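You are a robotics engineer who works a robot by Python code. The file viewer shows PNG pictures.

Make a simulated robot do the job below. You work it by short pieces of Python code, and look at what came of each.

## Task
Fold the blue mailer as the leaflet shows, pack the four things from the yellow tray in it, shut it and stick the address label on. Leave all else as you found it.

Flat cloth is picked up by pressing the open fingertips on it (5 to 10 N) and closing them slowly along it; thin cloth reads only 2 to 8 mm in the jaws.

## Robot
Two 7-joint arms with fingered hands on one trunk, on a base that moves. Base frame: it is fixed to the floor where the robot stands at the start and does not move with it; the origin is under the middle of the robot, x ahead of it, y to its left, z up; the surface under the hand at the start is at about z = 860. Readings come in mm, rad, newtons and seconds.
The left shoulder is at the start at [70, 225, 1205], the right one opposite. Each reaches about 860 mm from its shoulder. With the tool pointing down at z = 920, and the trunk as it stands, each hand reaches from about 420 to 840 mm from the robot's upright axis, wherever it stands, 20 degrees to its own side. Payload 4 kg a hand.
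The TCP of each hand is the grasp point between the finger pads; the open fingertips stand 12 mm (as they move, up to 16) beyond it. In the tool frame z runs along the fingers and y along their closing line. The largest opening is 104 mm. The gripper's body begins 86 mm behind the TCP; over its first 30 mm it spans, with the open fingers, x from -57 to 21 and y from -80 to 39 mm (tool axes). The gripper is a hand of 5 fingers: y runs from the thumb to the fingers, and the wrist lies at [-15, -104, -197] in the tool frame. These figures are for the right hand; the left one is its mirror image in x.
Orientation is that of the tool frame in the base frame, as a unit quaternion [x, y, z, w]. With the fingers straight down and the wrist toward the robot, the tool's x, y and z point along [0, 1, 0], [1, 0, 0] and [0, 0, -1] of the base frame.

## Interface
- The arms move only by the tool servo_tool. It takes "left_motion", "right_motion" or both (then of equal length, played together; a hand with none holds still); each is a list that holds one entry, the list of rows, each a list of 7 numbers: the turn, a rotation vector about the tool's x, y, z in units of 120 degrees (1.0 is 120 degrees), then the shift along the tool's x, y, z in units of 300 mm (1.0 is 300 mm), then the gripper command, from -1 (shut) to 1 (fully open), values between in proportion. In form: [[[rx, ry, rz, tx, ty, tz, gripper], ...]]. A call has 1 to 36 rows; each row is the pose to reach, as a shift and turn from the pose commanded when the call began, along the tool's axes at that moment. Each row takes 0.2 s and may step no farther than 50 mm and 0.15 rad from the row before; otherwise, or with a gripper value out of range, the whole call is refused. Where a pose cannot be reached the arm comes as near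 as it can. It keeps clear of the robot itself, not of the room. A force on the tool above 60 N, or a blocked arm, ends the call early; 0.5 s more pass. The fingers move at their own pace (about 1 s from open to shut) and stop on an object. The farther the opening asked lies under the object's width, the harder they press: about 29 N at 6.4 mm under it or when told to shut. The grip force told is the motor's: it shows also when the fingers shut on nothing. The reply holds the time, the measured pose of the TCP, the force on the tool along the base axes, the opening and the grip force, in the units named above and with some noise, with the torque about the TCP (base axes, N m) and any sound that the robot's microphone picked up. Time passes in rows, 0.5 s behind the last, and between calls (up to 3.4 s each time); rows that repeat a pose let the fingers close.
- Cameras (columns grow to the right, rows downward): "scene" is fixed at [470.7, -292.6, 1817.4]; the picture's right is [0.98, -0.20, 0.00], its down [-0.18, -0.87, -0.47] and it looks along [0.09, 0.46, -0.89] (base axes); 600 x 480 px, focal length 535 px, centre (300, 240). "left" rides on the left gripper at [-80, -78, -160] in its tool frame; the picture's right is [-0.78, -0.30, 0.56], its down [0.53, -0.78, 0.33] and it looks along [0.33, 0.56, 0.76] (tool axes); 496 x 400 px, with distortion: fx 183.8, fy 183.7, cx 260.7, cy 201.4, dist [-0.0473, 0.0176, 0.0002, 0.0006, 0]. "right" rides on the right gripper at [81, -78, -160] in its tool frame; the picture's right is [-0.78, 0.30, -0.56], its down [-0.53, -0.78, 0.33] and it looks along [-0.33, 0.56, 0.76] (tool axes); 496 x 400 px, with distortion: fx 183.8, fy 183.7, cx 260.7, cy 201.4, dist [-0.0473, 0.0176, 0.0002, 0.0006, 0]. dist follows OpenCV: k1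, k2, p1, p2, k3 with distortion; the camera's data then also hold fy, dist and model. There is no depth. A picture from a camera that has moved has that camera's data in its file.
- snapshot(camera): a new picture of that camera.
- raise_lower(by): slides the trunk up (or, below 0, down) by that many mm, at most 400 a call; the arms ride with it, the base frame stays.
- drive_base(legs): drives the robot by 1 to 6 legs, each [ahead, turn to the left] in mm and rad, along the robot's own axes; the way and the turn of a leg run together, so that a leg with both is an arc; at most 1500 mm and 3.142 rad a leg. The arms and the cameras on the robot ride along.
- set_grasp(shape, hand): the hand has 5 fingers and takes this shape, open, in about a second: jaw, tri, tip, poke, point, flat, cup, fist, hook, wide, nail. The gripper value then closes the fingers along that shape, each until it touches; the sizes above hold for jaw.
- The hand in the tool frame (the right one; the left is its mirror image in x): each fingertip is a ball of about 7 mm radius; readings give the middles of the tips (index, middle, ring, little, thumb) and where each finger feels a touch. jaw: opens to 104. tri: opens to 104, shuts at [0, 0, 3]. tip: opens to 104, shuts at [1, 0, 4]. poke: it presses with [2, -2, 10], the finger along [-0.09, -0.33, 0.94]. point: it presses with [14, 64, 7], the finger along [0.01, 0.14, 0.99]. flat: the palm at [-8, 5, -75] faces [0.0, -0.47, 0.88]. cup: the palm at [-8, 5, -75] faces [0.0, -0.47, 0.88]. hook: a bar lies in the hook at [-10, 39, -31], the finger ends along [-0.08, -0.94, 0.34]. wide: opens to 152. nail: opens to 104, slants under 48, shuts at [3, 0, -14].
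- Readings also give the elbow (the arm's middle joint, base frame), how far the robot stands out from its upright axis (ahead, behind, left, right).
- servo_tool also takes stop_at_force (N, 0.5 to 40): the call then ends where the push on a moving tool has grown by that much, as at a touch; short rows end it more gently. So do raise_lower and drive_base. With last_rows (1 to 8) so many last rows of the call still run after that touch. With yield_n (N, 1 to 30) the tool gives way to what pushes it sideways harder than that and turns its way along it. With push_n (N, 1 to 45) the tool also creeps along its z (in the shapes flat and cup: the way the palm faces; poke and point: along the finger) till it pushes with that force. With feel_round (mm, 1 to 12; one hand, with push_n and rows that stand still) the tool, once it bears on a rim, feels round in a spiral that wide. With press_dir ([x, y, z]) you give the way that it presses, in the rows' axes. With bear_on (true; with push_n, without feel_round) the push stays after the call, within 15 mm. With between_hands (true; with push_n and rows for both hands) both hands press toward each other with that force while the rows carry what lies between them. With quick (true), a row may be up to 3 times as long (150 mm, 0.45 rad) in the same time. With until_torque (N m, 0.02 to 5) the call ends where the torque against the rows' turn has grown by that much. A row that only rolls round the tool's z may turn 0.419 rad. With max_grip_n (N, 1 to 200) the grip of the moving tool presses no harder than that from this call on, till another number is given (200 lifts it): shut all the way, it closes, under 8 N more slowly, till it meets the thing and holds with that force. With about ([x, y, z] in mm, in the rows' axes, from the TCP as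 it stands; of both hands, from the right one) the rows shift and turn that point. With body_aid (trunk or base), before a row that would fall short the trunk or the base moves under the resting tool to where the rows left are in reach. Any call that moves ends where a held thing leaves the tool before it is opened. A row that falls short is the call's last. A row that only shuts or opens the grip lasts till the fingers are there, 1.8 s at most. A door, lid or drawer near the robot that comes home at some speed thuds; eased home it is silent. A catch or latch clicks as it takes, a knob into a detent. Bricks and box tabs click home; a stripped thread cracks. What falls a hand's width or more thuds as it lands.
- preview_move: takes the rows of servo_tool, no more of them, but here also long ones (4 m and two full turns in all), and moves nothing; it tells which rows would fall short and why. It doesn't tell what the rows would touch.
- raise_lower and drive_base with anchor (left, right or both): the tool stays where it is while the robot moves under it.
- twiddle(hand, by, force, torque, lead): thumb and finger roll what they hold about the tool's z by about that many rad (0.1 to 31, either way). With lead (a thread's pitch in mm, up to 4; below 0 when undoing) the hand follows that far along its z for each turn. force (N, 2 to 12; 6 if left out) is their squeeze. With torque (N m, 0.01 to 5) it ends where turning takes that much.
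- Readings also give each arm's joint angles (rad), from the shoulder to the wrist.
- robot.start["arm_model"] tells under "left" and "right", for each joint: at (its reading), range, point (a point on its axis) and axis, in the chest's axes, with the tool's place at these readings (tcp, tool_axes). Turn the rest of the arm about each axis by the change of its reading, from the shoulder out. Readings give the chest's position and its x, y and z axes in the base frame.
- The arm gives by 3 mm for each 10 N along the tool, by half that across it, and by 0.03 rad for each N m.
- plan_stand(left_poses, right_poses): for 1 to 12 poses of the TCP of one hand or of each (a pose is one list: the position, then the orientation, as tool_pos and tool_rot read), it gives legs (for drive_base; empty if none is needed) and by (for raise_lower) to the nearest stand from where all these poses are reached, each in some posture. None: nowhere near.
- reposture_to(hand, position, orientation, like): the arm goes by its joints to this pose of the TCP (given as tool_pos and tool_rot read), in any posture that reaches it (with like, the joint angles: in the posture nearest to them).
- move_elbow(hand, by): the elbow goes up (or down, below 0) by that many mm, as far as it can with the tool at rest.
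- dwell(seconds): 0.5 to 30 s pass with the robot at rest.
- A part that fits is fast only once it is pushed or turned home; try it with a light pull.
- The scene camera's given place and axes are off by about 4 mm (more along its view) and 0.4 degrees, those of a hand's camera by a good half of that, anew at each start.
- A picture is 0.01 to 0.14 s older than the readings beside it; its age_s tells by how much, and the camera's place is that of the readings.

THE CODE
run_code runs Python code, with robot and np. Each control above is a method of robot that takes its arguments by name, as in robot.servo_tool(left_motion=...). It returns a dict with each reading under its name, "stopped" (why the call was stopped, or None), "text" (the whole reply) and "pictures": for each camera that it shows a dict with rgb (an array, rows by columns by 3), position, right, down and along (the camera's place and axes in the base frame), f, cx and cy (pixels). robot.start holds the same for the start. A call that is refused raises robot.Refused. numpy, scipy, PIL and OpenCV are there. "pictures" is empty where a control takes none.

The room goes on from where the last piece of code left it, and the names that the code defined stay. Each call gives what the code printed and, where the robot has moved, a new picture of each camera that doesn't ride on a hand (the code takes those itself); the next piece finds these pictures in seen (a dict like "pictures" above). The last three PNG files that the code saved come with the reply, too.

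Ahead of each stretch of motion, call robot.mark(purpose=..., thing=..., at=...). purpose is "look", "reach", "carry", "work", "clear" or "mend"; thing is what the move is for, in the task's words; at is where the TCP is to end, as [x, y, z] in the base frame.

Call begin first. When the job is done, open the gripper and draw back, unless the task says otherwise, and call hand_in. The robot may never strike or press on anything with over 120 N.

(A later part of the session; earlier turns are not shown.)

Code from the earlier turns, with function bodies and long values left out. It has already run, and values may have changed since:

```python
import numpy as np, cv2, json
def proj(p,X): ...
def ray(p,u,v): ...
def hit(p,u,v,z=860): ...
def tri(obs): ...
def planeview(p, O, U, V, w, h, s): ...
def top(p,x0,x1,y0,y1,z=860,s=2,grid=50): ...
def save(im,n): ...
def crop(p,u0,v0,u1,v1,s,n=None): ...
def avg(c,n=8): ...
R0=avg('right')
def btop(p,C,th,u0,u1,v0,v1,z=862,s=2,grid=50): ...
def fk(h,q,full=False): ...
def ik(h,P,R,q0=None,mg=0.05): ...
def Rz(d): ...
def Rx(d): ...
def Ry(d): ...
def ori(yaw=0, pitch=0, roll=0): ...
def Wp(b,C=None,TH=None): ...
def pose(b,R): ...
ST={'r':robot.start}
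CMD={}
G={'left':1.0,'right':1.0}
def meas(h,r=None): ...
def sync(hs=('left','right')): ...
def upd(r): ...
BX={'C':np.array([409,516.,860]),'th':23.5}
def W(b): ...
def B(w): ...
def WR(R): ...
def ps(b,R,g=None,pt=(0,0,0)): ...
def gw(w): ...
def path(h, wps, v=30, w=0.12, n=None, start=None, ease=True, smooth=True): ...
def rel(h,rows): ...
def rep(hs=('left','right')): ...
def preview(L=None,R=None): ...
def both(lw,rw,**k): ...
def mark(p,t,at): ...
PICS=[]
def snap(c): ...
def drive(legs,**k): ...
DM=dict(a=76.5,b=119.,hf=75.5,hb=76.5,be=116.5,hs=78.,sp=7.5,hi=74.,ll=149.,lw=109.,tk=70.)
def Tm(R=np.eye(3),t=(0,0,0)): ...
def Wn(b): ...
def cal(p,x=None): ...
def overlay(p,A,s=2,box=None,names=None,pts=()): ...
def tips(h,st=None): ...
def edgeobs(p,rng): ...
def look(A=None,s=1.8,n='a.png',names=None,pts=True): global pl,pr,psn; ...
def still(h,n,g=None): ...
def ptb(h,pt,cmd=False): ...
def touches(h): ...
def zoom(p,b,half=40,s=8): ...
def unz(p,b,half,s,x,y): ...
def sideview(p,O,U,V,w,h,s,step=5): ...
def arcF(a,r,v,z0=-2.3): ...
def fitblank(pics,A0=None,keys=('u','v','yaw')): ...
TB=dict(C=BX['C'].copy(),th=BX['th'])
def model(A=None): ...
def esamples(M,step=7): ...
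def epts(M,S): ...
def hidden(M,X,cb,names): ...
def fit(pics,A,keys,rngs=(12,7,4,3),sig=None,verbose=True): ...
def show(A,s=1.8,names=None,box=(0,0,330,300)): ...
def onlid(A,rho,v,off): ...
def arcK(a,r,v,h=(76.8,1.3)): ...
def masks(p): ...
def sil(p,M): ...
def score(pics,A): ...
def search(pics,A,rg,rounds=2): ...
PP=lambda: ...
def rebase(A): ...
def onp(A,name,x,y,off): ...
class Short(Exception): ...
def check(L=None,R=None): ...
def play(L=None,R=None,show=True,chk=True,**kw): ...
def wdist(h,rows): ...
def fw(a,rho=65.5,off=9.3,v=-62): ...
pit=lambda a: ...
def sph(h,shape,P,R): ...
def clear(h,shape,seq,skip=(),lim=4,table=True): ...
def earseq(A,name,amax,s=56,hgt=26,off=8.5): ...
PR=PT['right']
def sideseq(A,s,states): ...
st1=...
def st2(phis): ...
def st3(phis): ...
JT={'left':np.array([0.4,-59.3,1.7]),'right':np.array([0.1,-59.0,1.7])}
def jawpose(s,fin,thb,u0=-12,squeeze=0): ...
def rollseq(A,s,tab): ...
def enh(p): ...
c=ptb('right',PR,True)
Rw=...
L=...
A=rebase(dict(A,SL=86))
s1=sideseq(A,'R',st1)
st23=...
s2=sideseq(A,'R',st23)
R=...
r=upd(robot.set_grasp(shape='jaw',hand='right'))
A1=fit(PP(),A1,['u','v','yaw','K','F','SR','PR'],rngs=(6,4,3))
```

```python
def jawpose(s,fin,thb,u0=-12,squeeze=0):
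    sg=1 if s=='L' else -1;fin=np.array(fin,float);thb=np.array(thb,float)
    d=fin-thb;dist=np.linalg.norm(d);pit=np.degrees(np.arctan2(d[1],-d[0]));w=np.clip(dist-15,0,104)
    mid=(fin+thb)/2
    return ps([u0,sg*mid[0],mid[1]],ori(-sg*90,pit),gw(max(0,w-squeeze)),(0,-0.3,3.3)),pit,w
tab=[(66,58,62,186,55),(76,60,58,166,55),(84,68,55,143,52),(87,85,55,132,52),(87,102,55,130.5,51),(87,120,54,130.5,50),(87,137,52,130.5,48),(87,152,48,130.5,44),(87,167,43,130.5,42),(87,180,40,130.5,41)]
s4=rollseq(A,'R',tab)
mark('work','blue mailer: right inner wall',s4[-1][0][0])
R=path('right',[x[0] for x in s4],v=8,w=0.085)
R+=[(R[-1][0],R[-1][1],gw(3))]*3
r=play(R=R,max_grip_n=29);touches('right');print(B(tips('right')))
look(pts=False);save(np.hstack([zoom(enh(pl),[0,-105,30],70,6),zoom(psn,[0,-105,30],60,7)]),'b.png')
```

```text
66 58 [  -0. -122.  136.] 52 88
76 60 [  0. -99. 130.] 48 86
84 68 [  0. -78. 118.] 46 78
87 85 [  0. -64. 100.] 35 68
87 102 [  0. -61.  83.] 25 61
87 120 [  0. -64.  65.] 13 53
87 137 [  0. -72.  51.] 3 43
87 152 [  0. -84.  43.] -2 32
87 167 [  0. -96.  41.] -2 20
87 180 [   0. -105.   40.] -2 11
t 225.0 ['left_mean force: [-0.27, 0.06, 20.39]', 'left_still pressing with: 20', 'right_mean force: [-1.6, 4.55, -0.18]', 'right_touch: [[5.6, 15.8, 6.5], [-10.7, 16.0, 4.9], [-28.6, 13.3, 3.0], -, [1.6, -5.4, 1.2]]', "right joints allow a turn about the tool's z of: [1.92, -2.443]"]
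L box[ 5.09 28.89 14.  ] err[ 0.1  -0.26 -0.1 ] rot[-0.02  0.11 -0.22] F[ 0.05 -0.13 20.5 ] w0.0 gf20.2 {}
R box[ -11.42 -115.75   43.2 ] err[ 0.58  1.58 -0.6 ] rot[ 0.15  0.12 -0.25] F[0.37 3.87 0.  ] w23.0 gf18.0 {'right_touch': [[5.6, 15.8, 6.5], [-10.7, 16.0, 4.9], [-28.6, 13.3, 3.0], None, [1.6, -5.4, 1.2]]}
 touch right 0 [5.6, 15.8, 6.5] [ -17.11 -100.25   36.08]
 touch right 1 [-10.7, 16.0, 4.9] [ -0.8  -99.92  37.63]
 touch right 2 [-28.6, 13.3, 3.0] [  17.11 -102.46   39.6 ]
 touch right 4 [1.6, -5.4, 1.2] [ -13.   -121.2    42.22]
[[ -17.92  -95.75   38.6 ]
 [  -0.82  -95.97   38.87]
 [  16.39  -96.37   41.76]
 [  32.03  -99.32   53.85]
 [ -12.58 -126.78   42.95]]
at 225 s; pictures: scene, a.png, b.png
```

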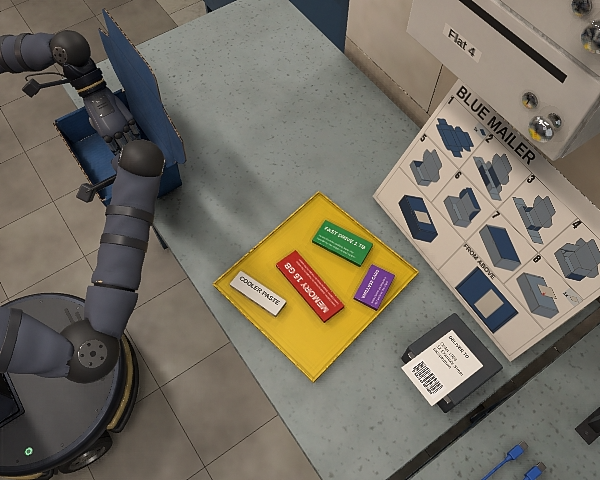

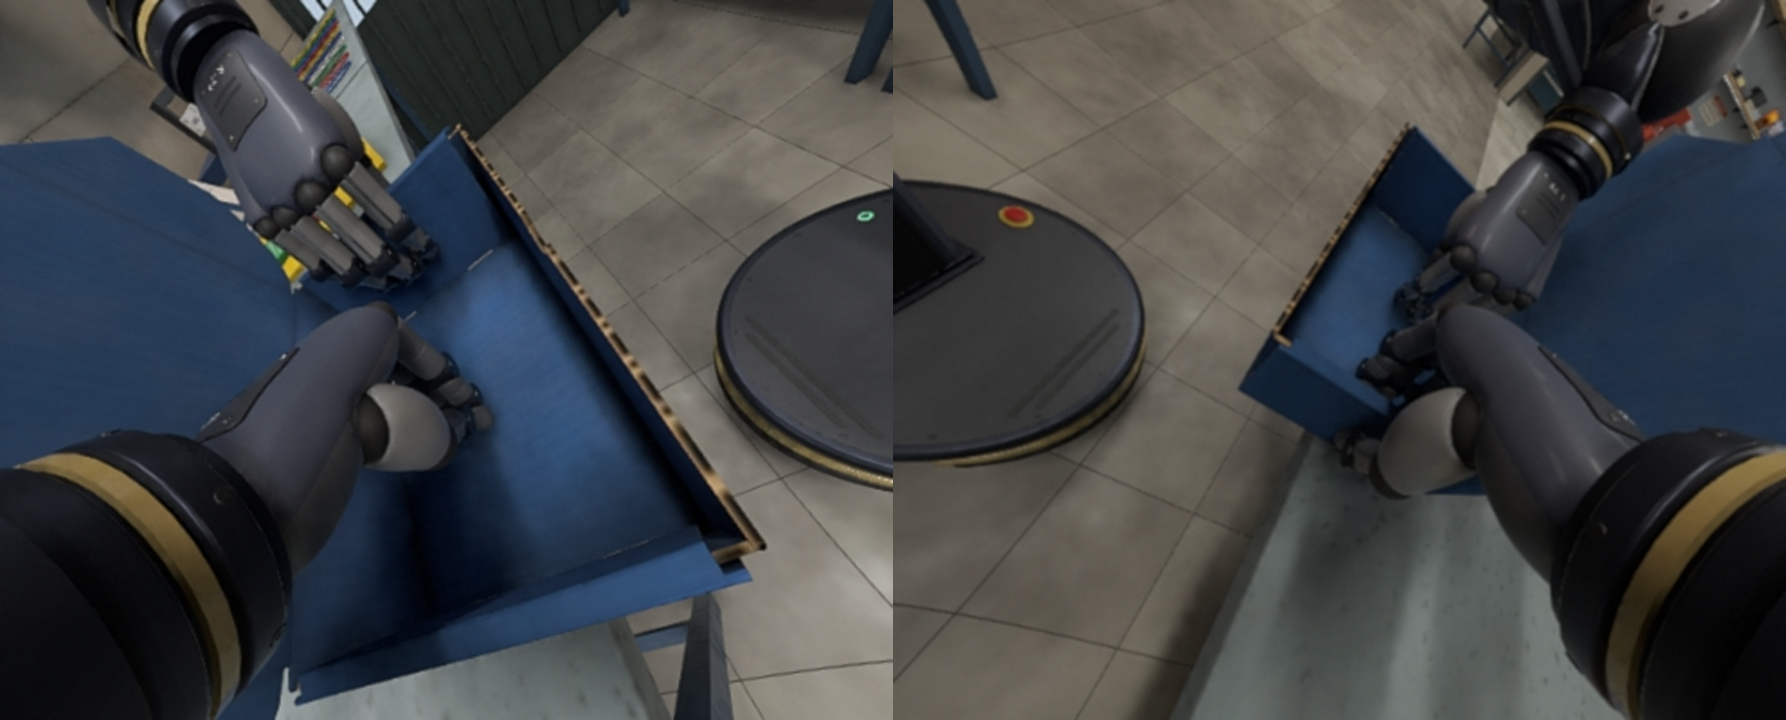

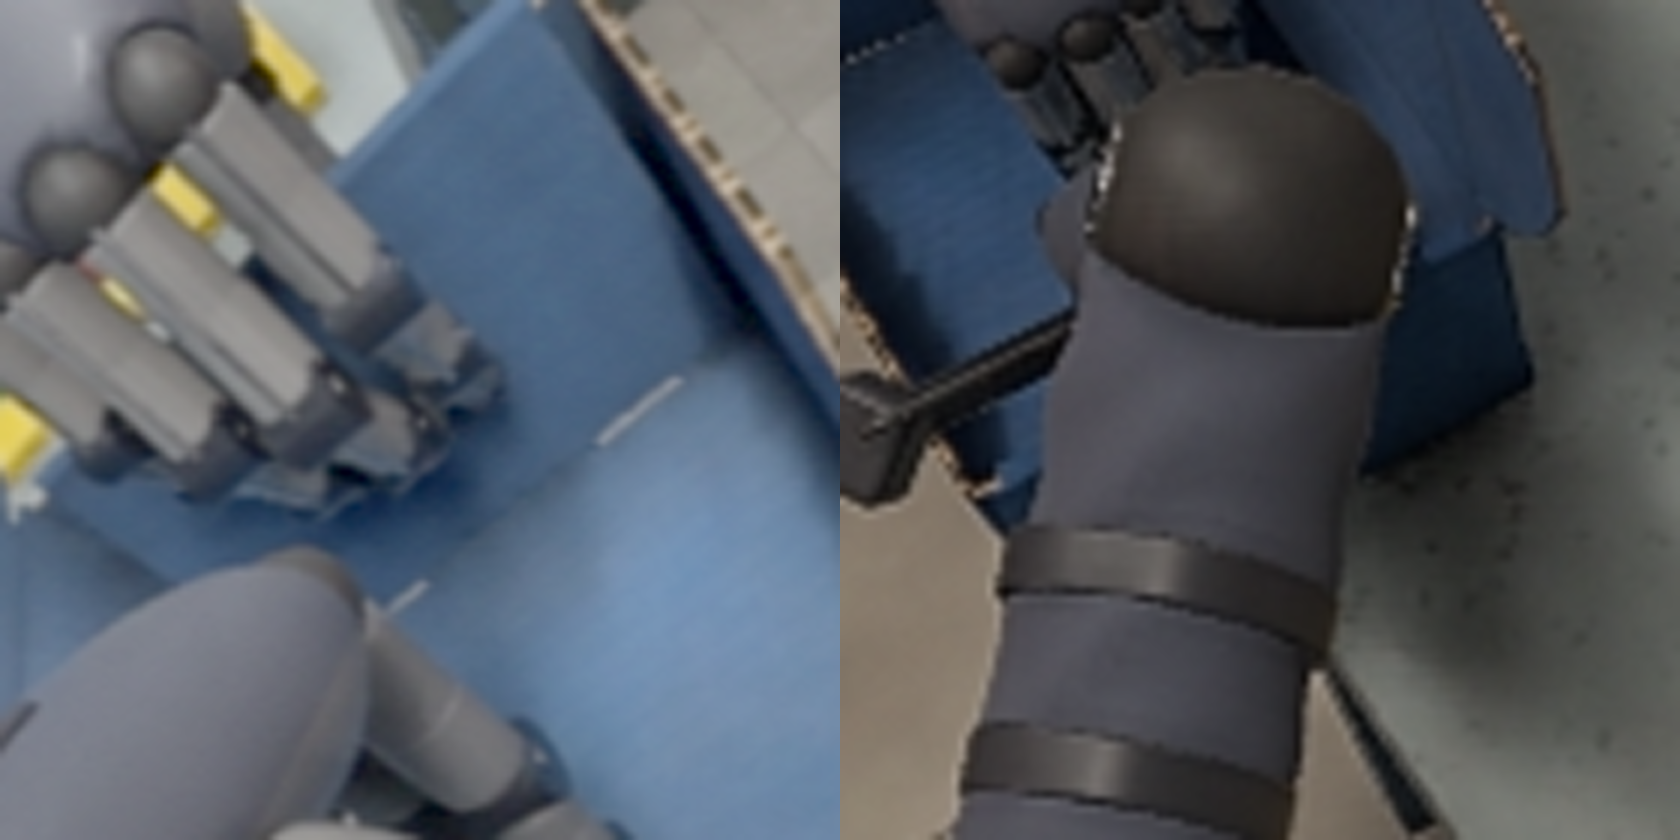

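```python
P,Rm=CMD['right']
R=[(P+[0,0,dz],Rm,-1.0) for dz in [1,2,3,3,3]]
r=play(R=R,max_grip_n=32);touches('right');print(B(tips('right')))
look(pts=False);save(np.hstack([zoom(enh(pl),[0,-105,30],70,6),zoom(psn,[0,-105,30],60,7)]),'b.png')
```

```text
t 226.5 ['left_mean force: [-1.64, 1.39, 20.95]', 'left_still pressing with: 20', 'right_mean force: [0.24, -1.9, -6.87]', 'right_touch: [[4.8, 8.0, 4.2], [-11.2, 8.0, 3.5], [-26.9, 7.8, -0.2], [-42.3, 7.7, -11.6], [-0.1, -1.6, 0.1]]', "right joints allow a turn about the tool's z of: [1.92, -2.443]"]
L box[ 5.37 28.77 14.  ] err[ 0.38 -0.38 -0.1 ] rot[ 0.2   0.16 -0.22] F[-0.34  1.24 20.7 ] w0.0 gf19.9 {}
R box[ -11.08 -117.97   44.3 ] err[ 0.92 -0.64 -2.5 ] rot[ 0.12  0.24 -0.14] F[-1.2  -2.53 -5.6 ] w10.5 gf28.8 {'right_touch': [[4.8, 8.0, 4.2], [-11.2, 8.0, 3.5], [-26.9, 7.8, -0.2], [-42.3, 7.7, -11.6], [-0.1, -1.6, 0.1]]}
 touch right 0 [4.8, 8.0, 4.2] [ -15.91 -110.16   39.8 ]
 touch right 1 [-11.2, 8.0, 3.5] [   0.09 -110.09   40.44]
 touch right 2 [-26.9, 7.8, -0.2] [  15.81 -110.11   44.07]
 touch right 3 [-42.3, 7.7, -11.6] [  31.25 -109.72   55.4 ]
 touch right 4 [-0.1, -1.6, 0.1] [ -10.97 -119.58   44.26]
[[ -16.52 -105.74   40.23]
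 [  -0.22 -104.67   40.92]
 [  15.99 -103.88   44.62]
 [  32.14 -104.79   56.1 ]
 [ -12.46 -124.1    43.85]]
at 226 s; pictures: scene, a.png, b.png
```

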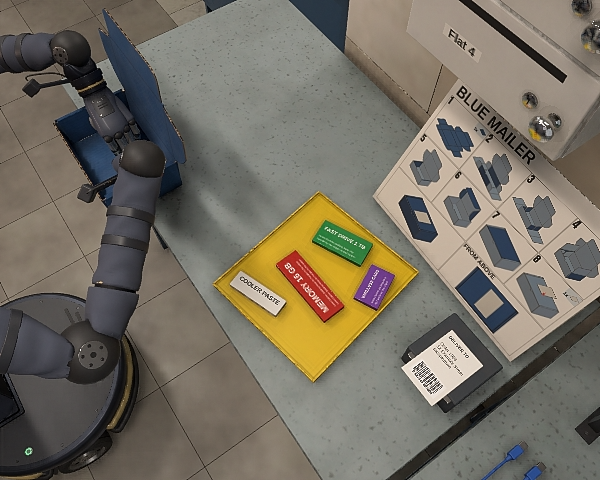

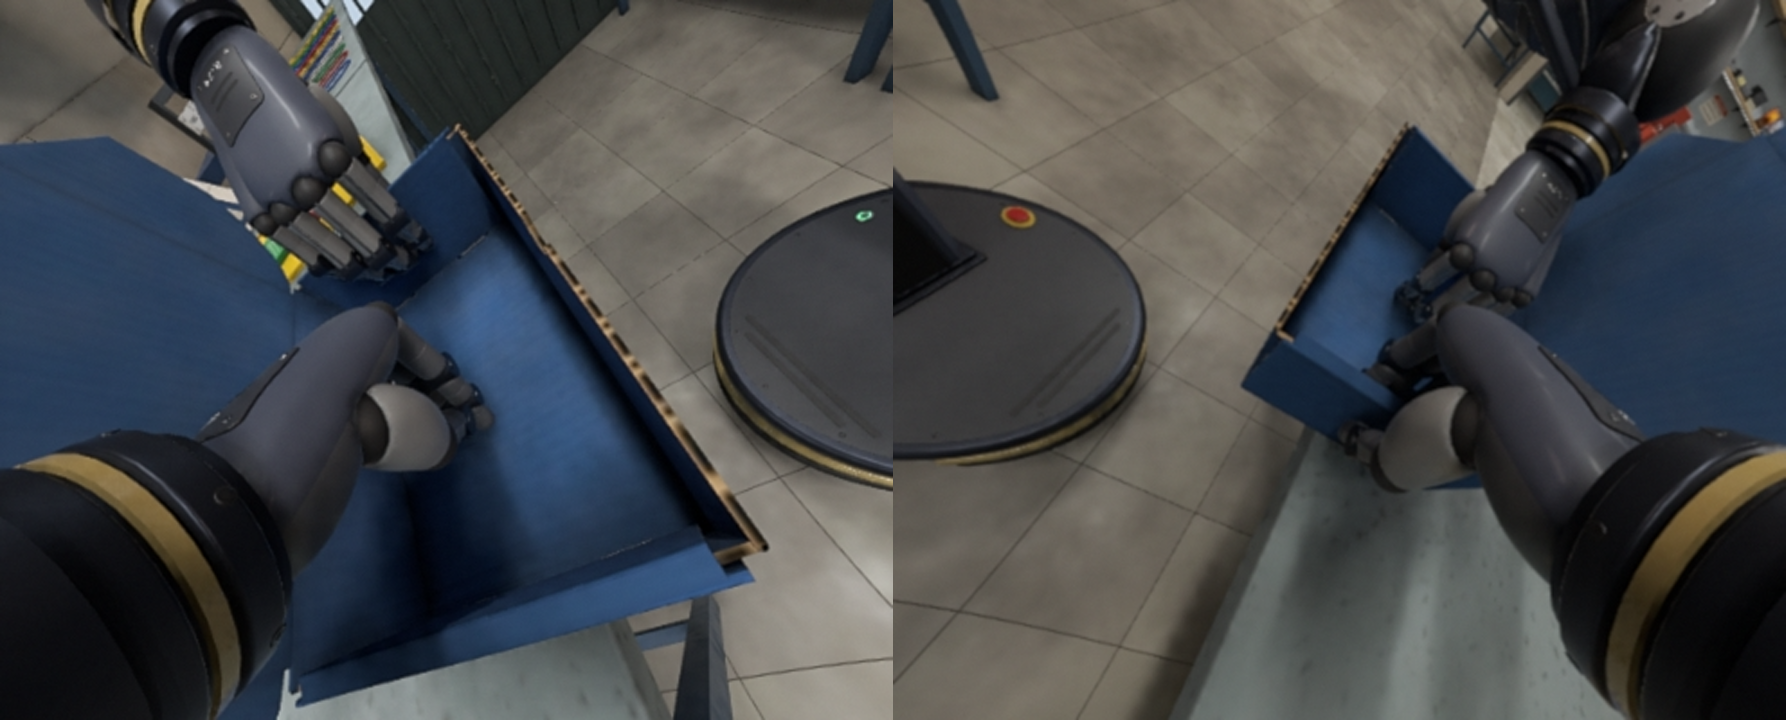

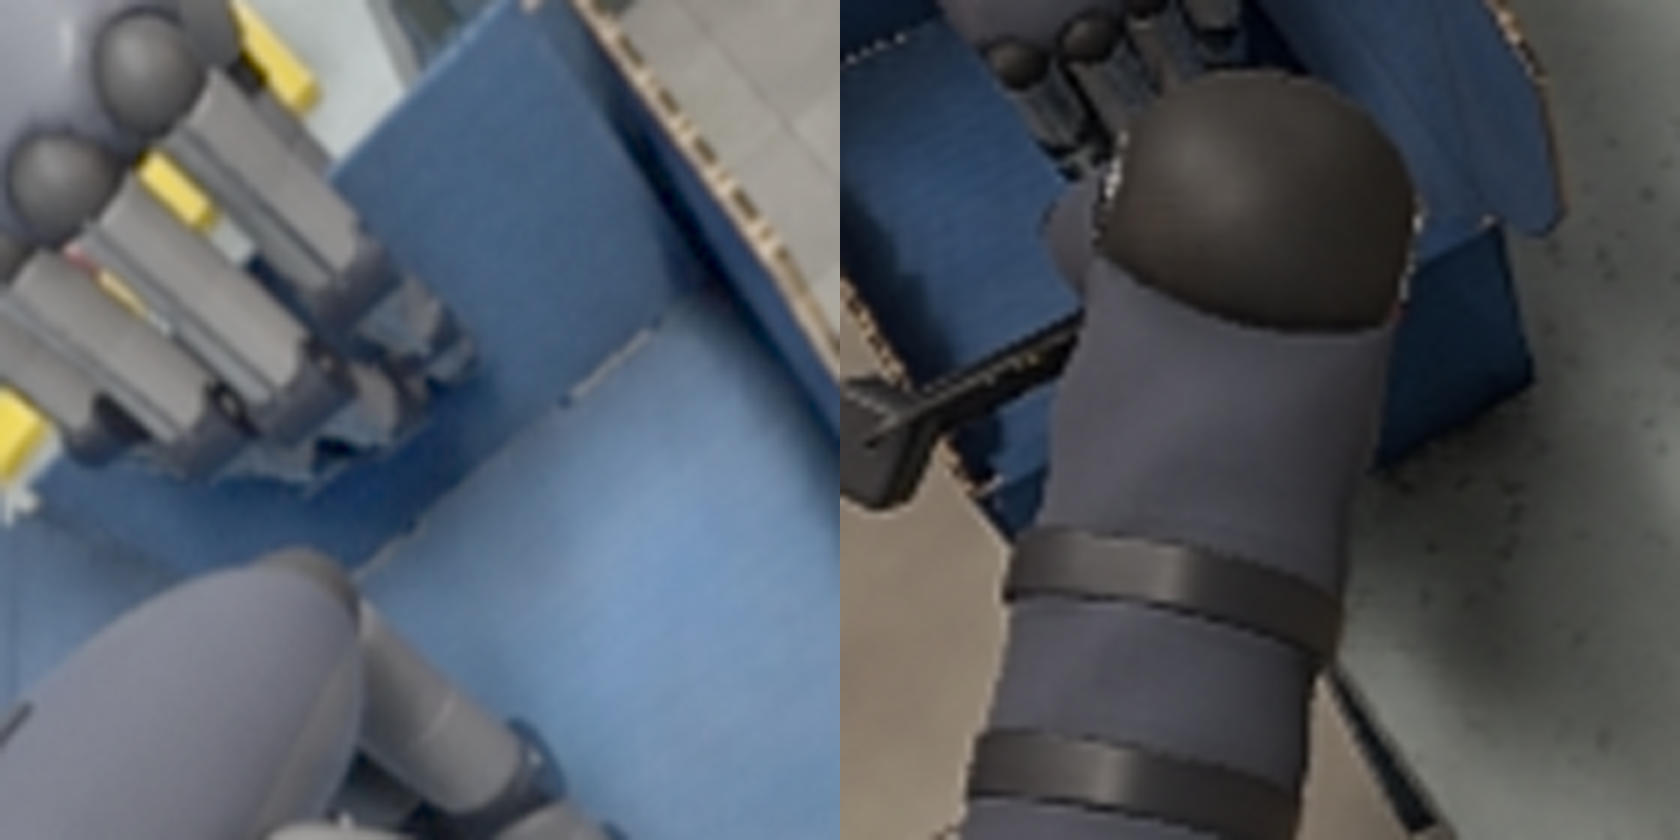

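```python
A=rebase(dict(A,v=0.5));A.update(SR=87,PR=90,IR=90,FR=88,KR=90,FL=88,KL=88)
def Tb(w): return (np.array(w,float)-TB['C'])@Rz(TB['th'])
def TW(b): return Rz(TB['th'])@np.array(b,float)+TB['C']
print(Tb(BX['C']),BX['th'],Tb([*ST['r']['robot x, y, heading'][:2],0]))
mark('clear','blue mailer',W([-60,120,170]))
P,Rm=CMD['right'];Pr=P+[0,0,-3.0]
L=path('left',[ps([3,28,110],ori(-90,0),gw(2)),ps([-50,110,165],ori(-70,0),gw(2))],v=30)
r=play(L,[(Pr,Rm,-1.0)],show=True)
tgtC=TW([-45,-85,0]);d=tgtC-BX['C'];dth=TB['th']-BX['th']
newP=tgtC+Rz(dth)@(Pr-BX['C']);newR=Rz(dth)@Rm
mark('carry','blue mailer',newP)
R=path('right',[(newP,newR,-1.0)],v=20)
r=play(R=R)
BX['C']=tgtC;BX['th']=TB['th'];A['pv']=-144
mark('clear','blue mailer',W([-12,-125,130]))
R=[(newP,newR,gw(w)) for w in (20,32)]
R+=path('right',[ps([-12,-118,110],ori(90,0),gw(40))],v=30,start=R[-1])
r=play(R=R);sync()
look();A=fit(PP(),A,['u','v','yaw','K','F','SR','SL','lid'],rngs=(8,5,4,3));show(A,box=(40,20,370,320))
```

```text
[-174.67   19.67    0.  ] 23.40574916577541 [-684.6   -13.57 -860.  ]
t 228.9 ['right_touch: [[9.3, 6.6, 4.4], [-10.9, 7.4, 3.5], [-27.2, 7.2, -0.2], [-40.4, 7.3, -12.1], [3.7, -2.7, 1.3]]', "left joints allow a turn about the tool's z of: [2.967, -2.793]", "right joints allow a turn about the tool's z of: [1.92, -2.443]"]
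L box[-50.27 110.43 155.  ] err[ -0.27   0.43 -10.  ] rot[0.98 0.02 0.08] F[-0.05  0.89  0.2 ] w0.0 gf19.8 {}
R box[ -10.84 -119.45   43.4 ] err[ 1.16 -1.62 -0.4 ] rot[-0.08  0.08 -0.02] F[-2.05 -0.2   4.1 ] w7.8 gf28.7 {'right_touch': [[9.3, 6.6, 4.4], [-10.9, 7.4, 3.5], [-27.2, 7.2, -0.2], [-40.4, 7.3, -12.1], [3.7, -2.7, 1.3]]}
t 231.2 ['right_touch: [[1.1, 8.6, 3.4], [-9.3, 7.7, 3.2], [-26.2, 6.2, -1.5], -, [-1.4, -1.9, 1.4]]', "right joints allow a turn about the tool's z of: [2.793, -0.524]"]
L box[-50.   110.31 154.6 ] err[  0.     0.31 -10.4 ] rot[0.98 0.02 0.08] F[-0.63 -0.71  0.4 ] w0.0 gf19.6 {}
R box[ 120.4 -221.8   43.3] err[ 3.14  0.91 -0.5 ] rot[-0.24  0.27 -0.36] F[-0.47  1.18  1.9 ] w8.5 gf29.3 {'right_touch': [[1.1, 8.6, 3.4], [-9.3, 7.7, 3.2], [-26.2, 6.2, -1.5], None, [-1.4, -1.9, 1.4]]}
t 234.5 ["right joints allow a turn about the tool's z of: [4.014, -0.698]"]
L box[-178.93  215.03  153.8 ] err[  0.94   0.46 -11.2 ] rot[0.98 0.02 0.08] F[-0.32  0.03 -0.2 ] w0.0 gf19.9 {}
R box[ -10.01 -118.81  109.4 ] err[ 1.99 -0.81 -0.6 ] rot[-0.02  0.11 -0.24] F[-0.32  0.03  1.5 ] w39.5 gf0.0 {}
{'u': (13.4, 0.2), 'v': (1.5, 0.5), 'yaw': (-4.4, 0.1), 'K': (91.1, 0.5), 'F': (87.3, 0.3), 'SR': (89.6, 0.5), 'SL': (85.8, 0.7), 'lid': (3.1, 0.8)} n 679 med 0.57
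at 234 s; pictures: scene, a.png, b.png
```

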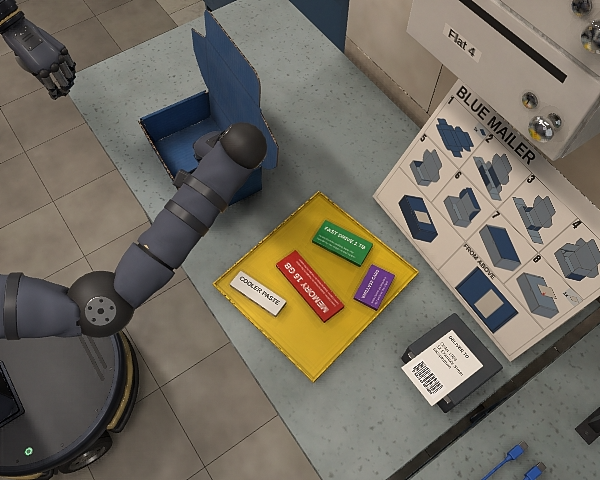

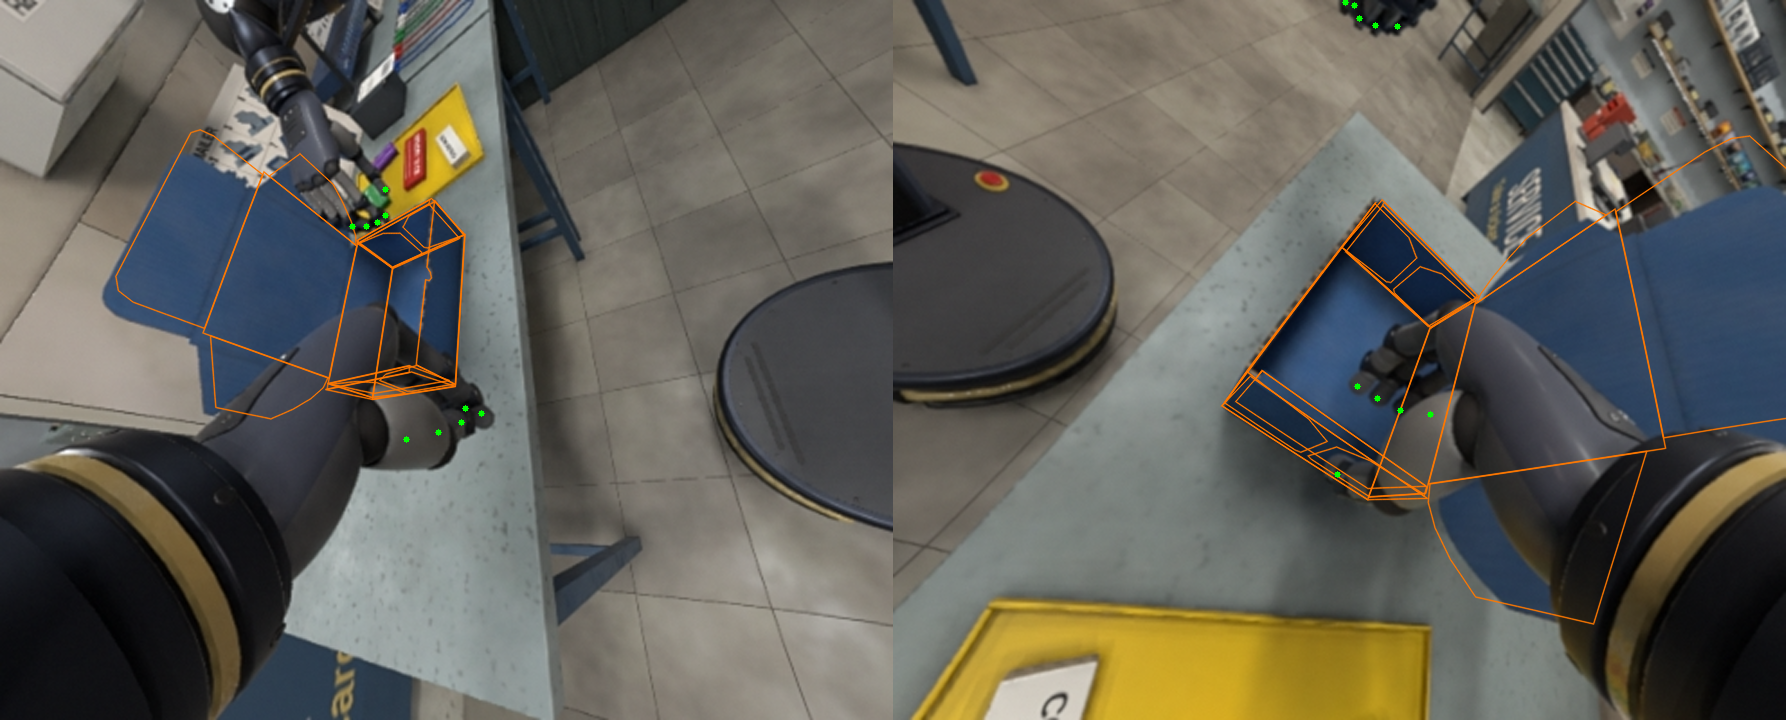

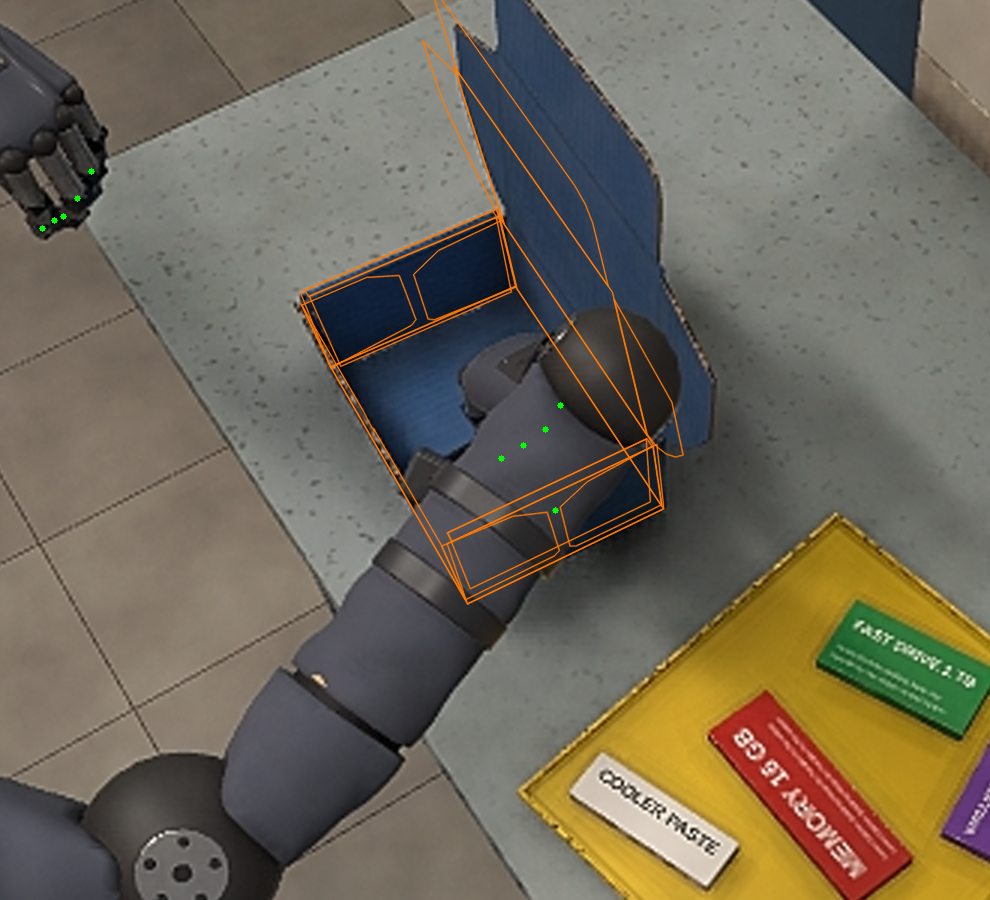

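```python
look()
print(DM)
A0=dict(A,K=85,lid=1,u=10,v=1,yaw=-4)
A1=search(PP(),A0,dict(u=(8,1),yaw=(4,0.5),v=(5,1),K=(8,1),lid=(6,1)))
A1=fit(PP(),A1,['u','v','yaw','K','lid','F','SL','SR','DL','DR','T'],rngs=(7,4,3))
show(A1,box=(0,0,400,330))
save(cv2.resize(psn['rgb'],None,fx=2,fy=2,interpolation=cv2.INTER_CUBIC),'c.png')
print(ST['r']['text'])
```

```text
{'a': 76.8, 'b': 119.0, 'hf': 75.6, 'hb': 77.0, 'be': 116.5, 'hs': 78.0, 'sp': 7.5, 'hi': 74.0, 'll': 149.7, 'lw': 109.0, 'tk': 70.0}
search {'u': 14.0, 'yaw': -4.0, 'v': 1.0, 'K': 85.0, 'lid': 1.0}
{'u': (13.5, 0.2), 'v': (3.0, 0.4), 'yaw': (-4.1, 0.1), 'K': (87.6, 0.5), 'lid': (-3.2, 0.7), 'F': (87.4, 0.3), 'SL': (87.3, 0.6), 'SR': (88.7, 0.5), 'DL': (-0.3, 0.7), 'DR': (0.5, 1.2), 'T': (0.1, 0.9)} n 681 med 0.5
time_s: 234.5
left_tool_pos: [150.7, 549.6, 1013.8]
left_tool_rot: [0.929, 0.369, -0.003, -0.008]
left_force: [-0.3, -0.1, -0.2]
left_torque: [0.04, 0.02, 0.01]
left_gripper_width: 0.0
left_grasp_force: 19.9
left_shape: jaw
left_fingertips: [[-3.9, 1.8, 3.1], [11.5, 4.6, 3.9], [26.7, 4.1, -0.2], [43.4, 6.0, -11.5], [2.8, 8.0, -1.9]]
left_joint angles: [0.871, 0.806, -0.665, 2.054, 1.44, -1.468, -0.234]
left_elbow: [-150.8, 761.5, 1066.4]
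right_tool_pos: [437.9, 309.8, 969.4]
right_tool_rot: [-0.204, 0.979, 0.0, -0.001]
right_force: [-0.3, -0.1, 1.5]
right_torque: [-0.01, 0.0, 0.0]
right_gripper_width: 39.5
right_grasp_force: 0.0
right_shape: jaw
right_fingertips: [[5.9, 26.0, 3.2], [-10.6, 27.3, 4.0], [-27.9, 27.2, 0.1], [-42.3, 29.3, -12.0], [-1.2, -28.3, 3.0]]
right_joint angles: [1.148, 0.492, -0.77, 1.03, 1.543, -1.611, -1.183]
right_elbow: [251.3, 34.2, 1099.5]
right joints allow a turn about the tool's z of: [4.014, -0.698]
trunk travel left (down, up): [-703.0, 237.0]
robot x, y, heading: [-215.6, 235.5, 0.405]
stands out: [690.0, 270.0, 535.0, 445.0]
chest position: [-212.3, 240.2, 1208.4]
chest axes: [[0.9188, 0.3947, -0.0002], [-0.3947, 0.9188, 0.0], [0.0001, 0.0001, 1.0]]
at 234 s; pictures: a.png, b.png, c.png
```

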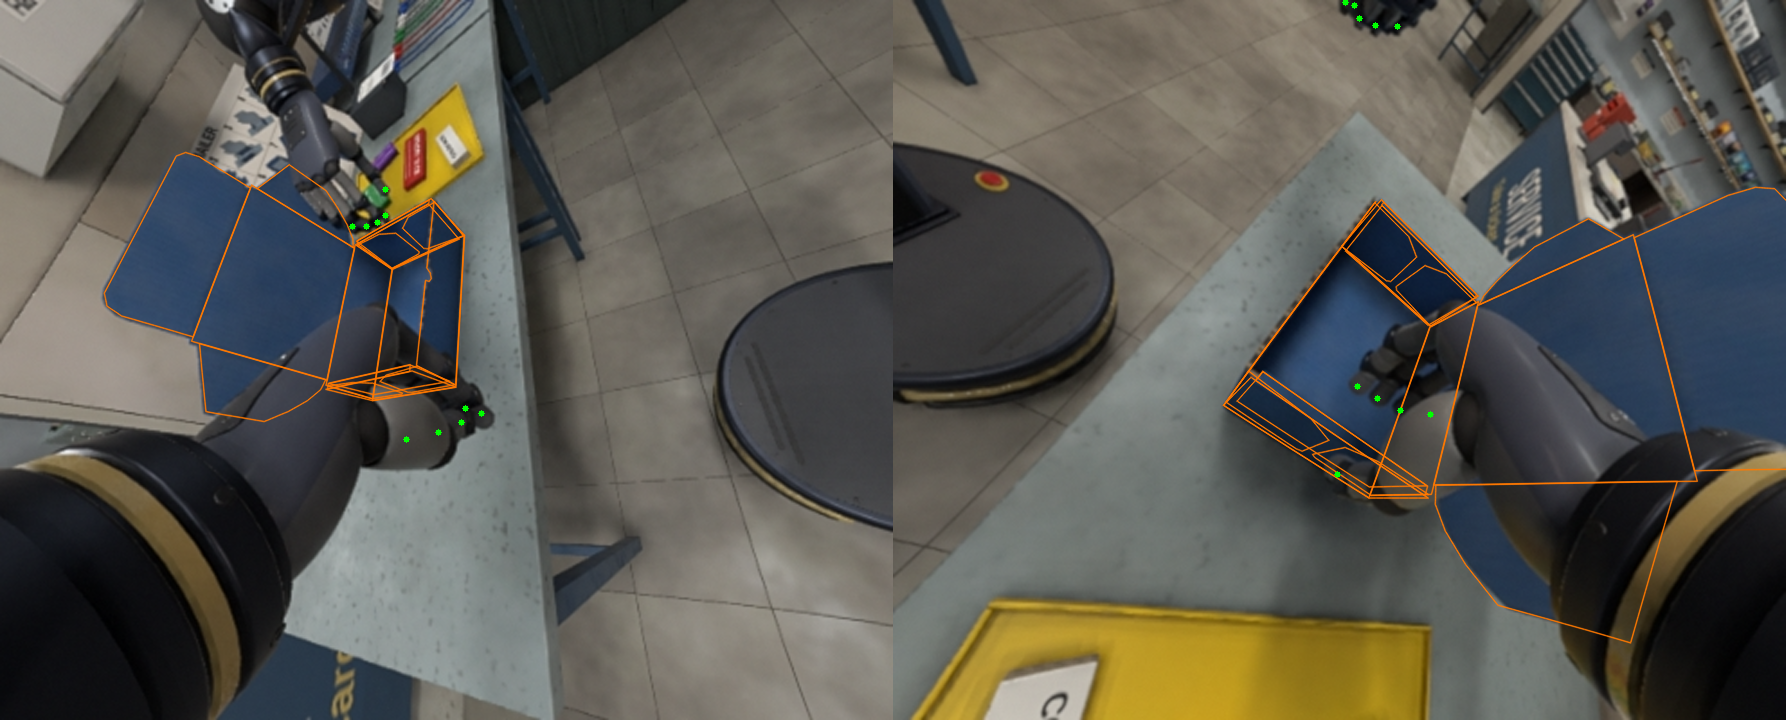

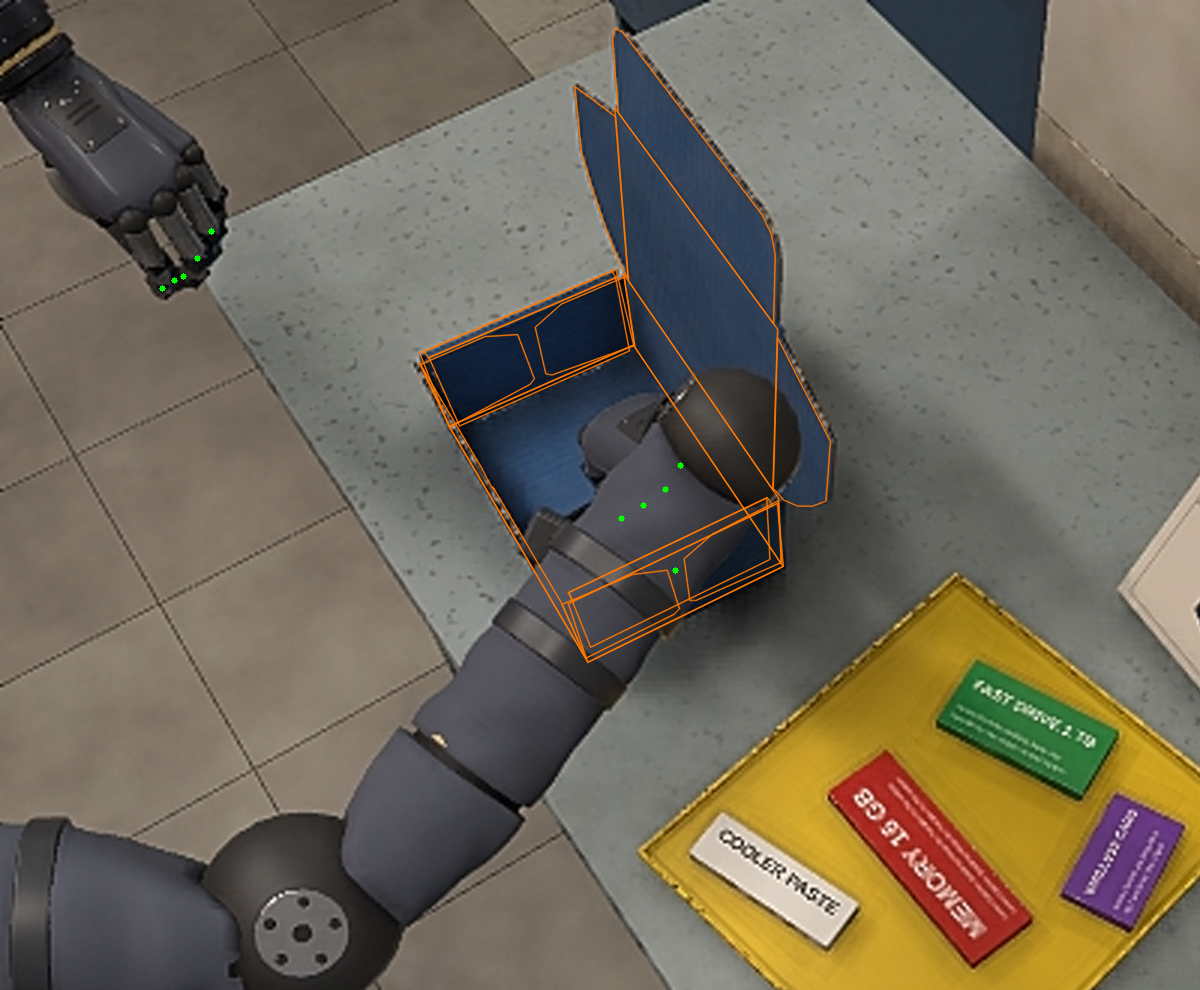

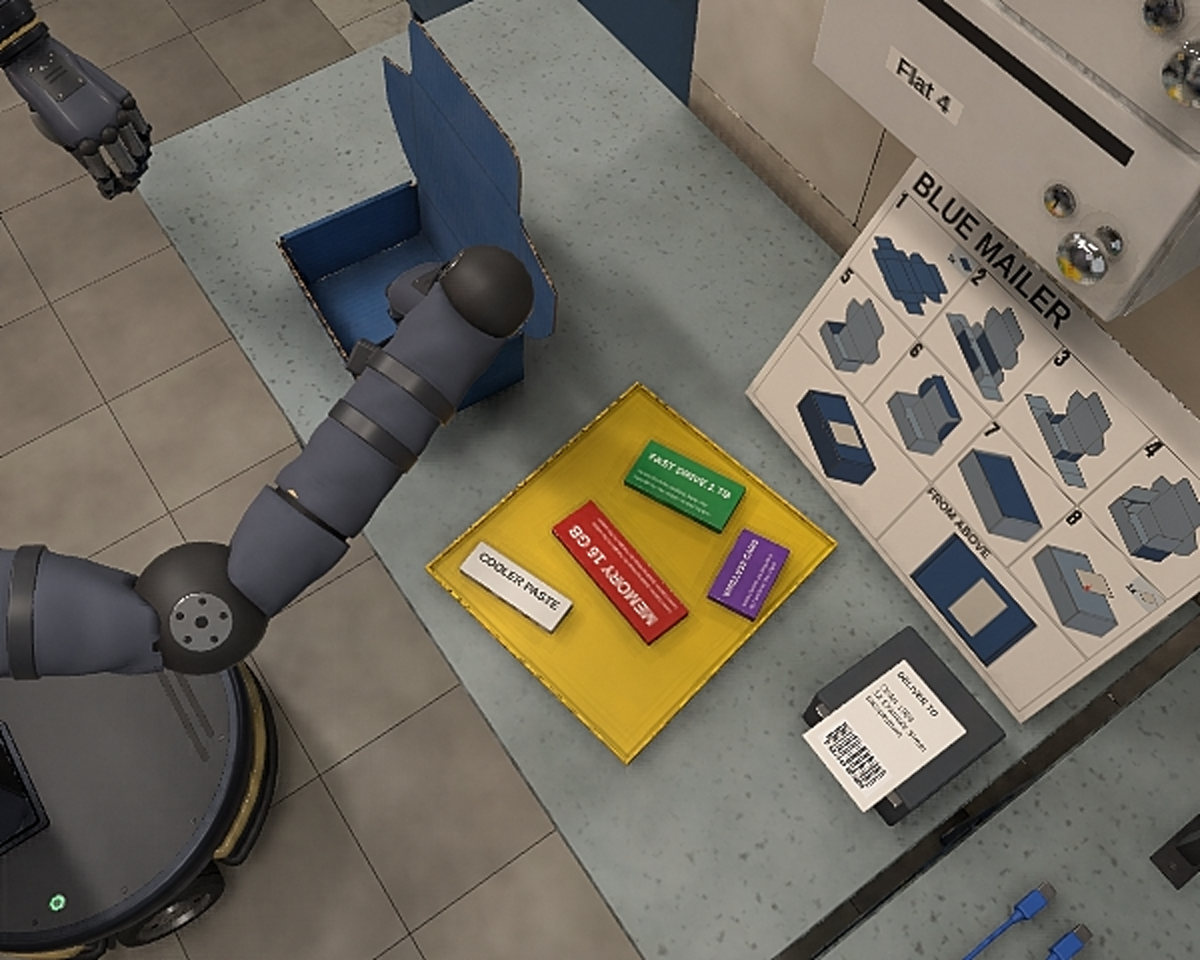

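```python
A=rebase(A1);print(A,BX, Tb(BX['C']))
print(len(PICS))
# which stored hand pictures see the tray centre well
for i,p in enumerate(PICS):
    if p.get('cam') in ('left','right'):
        q=cal(p);X=np.array([600,110,870.]);uv=proj(q,X)[0];d=X-q['position']
        if d@q['along']>0.5*np.linalg.norm(d) and 20<uv[0]<476 and 20<uv[1]<380: print(i,p['cam'],q['position'].round(),uv.round(),np.linalg.norm(d).round())
for nm in ['R0','L1','S1','S2']:
    p=globals()[nm];print(nm,p['cam'],p['position'])
crop(psn,200,180,430,390,5,'a.png')
save(cv2.resize(R0['rgb'],None,fx=2.5,fy=2.5,interpolation=cv2.INTER_CUBIC),'b.png')
```

```text
{'pv': -157.49545918420432, 'K': 87.5556197730373, 'lid': -3.204606167069004, 'u': 0, 'v': 0, 'yaw': 0, 'DR': 0.48688398921900283, 'T': 0.08908647466975346, 'F': 87.35887108062222, 'FL': 88, 'FR': 88, 'KR': 90, 'KL': 88, 'SL': 87.31390532011167, 'PL': 90, 'IL': 90, 'SR': 88.67755067507073, 'PR': 90, 'IR': 90, 'DL': -0.32283028883935566} {'C': array([411.3 , 430.99, 860.  ]), 'th': 19.218669715313414} [-31.5  -81.99   0.  ]
153
1 left [ 401.  304. 1262.] [422. 135.] 480.0
2 right [ 534.   70. 1255.] [133. 233.] 393.0
4 left [ 403.  215. 1190.] [262. 245.] 390.0
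5 right [ 312.    9. 1191.] [177. 119.] 443.0
10 left [ 241.  667. 1188.] [257.  78.] 735.0
11 right [ 236.  443. 1192.] [343. 269.] 589.0
12 left [ 278.  667. 1032.] [207.  59.] 664.0
13 right [ 191.  465. 1044.] [408. 259.] 569.0
15 left [ 276.  668. 1030.] [209.  62.] 665.0
16 right [154. 448. 990.] [394. 267.] 572.0
18 left [ 276.  667. 1030.] [209.  62.] 664.0
19 right [ 187.  461. 1004.] [410. 265.] 559.0
21 left [ 275.  666. 1030.] [210.  62.] 664.0
22 right [ 190.  459. 1005.] [415. 266.] 555.0
24 left [ 276.  667. 1029.] [210.  61.] 664.0
25 right [ 194.  463. 1023.] [406. 269.] 559.0
27 left [ 276.  666. 1028.] [208.  61.] 663.0
30 left [ 276.  667. 1030.] [210.  63.] 664.0
33 left [ 138.  607. 1031.] [177. 102.] 698.0
37 right [ 501.  484. 1164.] [326. 343.] 486.0
39 left [ 75. 495. 997.] [258.  51.] 663.0
40 right [ 546.  504. 1164.] [319. 372.] 495.0
43 right [ 468.  379. 1026.] [379. 369.] 338.0
46 right [ 305.  309. 1025.] [391. 243.] 388.0
48 left [ 17. 464. 990.] [246.  49.] 692.0
49 right [ 487.  493. 1163.] [332. 354.] 496.0
52 right [ 479.  494. 1084.] [375. 352.] 456.0
55 right [ 472.  490. 1084.] [375. 351.] 454.0
58 right [ 300.  416. 1167.] [327. 307.] 521.0
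61 right [ 214.  376. 1215.] [360. 209.] 582.0
64 right [ 300.  413. 1213.] [328. 268.] 547.0
67 right [ 208.  373. 1194.] [393. 187.] 573.0
70 right [ 293.  409. 1218.] [330. 263.] 552.0
72 left [ -10.  698. 1005.] [231.  53.] 858.0
73 right [ 132.  216. 1155.] [331. 238.] 558.0
75 left [ 99. 640. 990.] [193. 124.] 739.0
76 right [-14. 288. 958.] [456. 337.] 645.0
78 left [100. 639. 991.] [195. 126.] 738.0
81 left [100. 638. 989.] [195. 126.] 737.0
82 right [  70.  342. 1058.] [429. 367.] 608.0
84 left [ 99. 639. 991.] [195. 126.] 739.0
87 left [ 99. 639. 991.] [195. 126.] 739.0
88 right [ 136.  121. 1040.] [421. 354.] 495.0
90 left [ 99. 639. 991.] [195. 126.] 739.0
93 left [ 99. 638. 991.] [195. 126.] 738.0
96 left [ 134.  782. 1007.] [218.  90.] 830.0
102 left [ -89.  622. 1039.] [228.  29.] 874.0
105 left [-173.  670.  829.] [393.  89.] 955.0
108 left [ -42.  637. 1059.] [299. 138.] 852.0
111 left [  25.  620. 1094.] [238. 117.] 800.0
114 left [  54.  619. 1109.] [189.  82.] 784.0
117 left [  21.  738. 1005.] [271. 215.] 865.0
120 left [  77.  612. 1070.] [185. 125.] 752.0
123 left [  79.  605. 1068.] [160. 104.] 745.0
126 left [  79.  606. 1067.] [158. 102.] 746.0
129 left [  80.  604. 1069.] [159. 104.] 745.0
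132 left [ 123.  539. 1032.] [166. 117.] 662.0
133 right [ 97.  30. 834.] [358. 248.] 511.0
135 left [ 123.  539. 1032.] [166. 117.] 662.0
138 left [ 123.  539. 1032.] [166. 117.] 662.0
141 left [ 123.  539. 1032.] [167. 117.] 662.0
144 left [ 124.  538. 1031.] [167. 117.] 660.0
147 left [  37.  552. 1175.] [225.  91.] 778.0
150 left [  37.  552. 1175.] [225.  91.] 778.0
R0 right [ 533.6   70.7 1255.2]
L1 left [ 404.8  212.4 1189.7]
S1 scene [ 470.7 -292.6 1817.4]
S2 scene [ 470.7 -292.6 1817.4]
at 234 s; pictures: a.png, b.png
```

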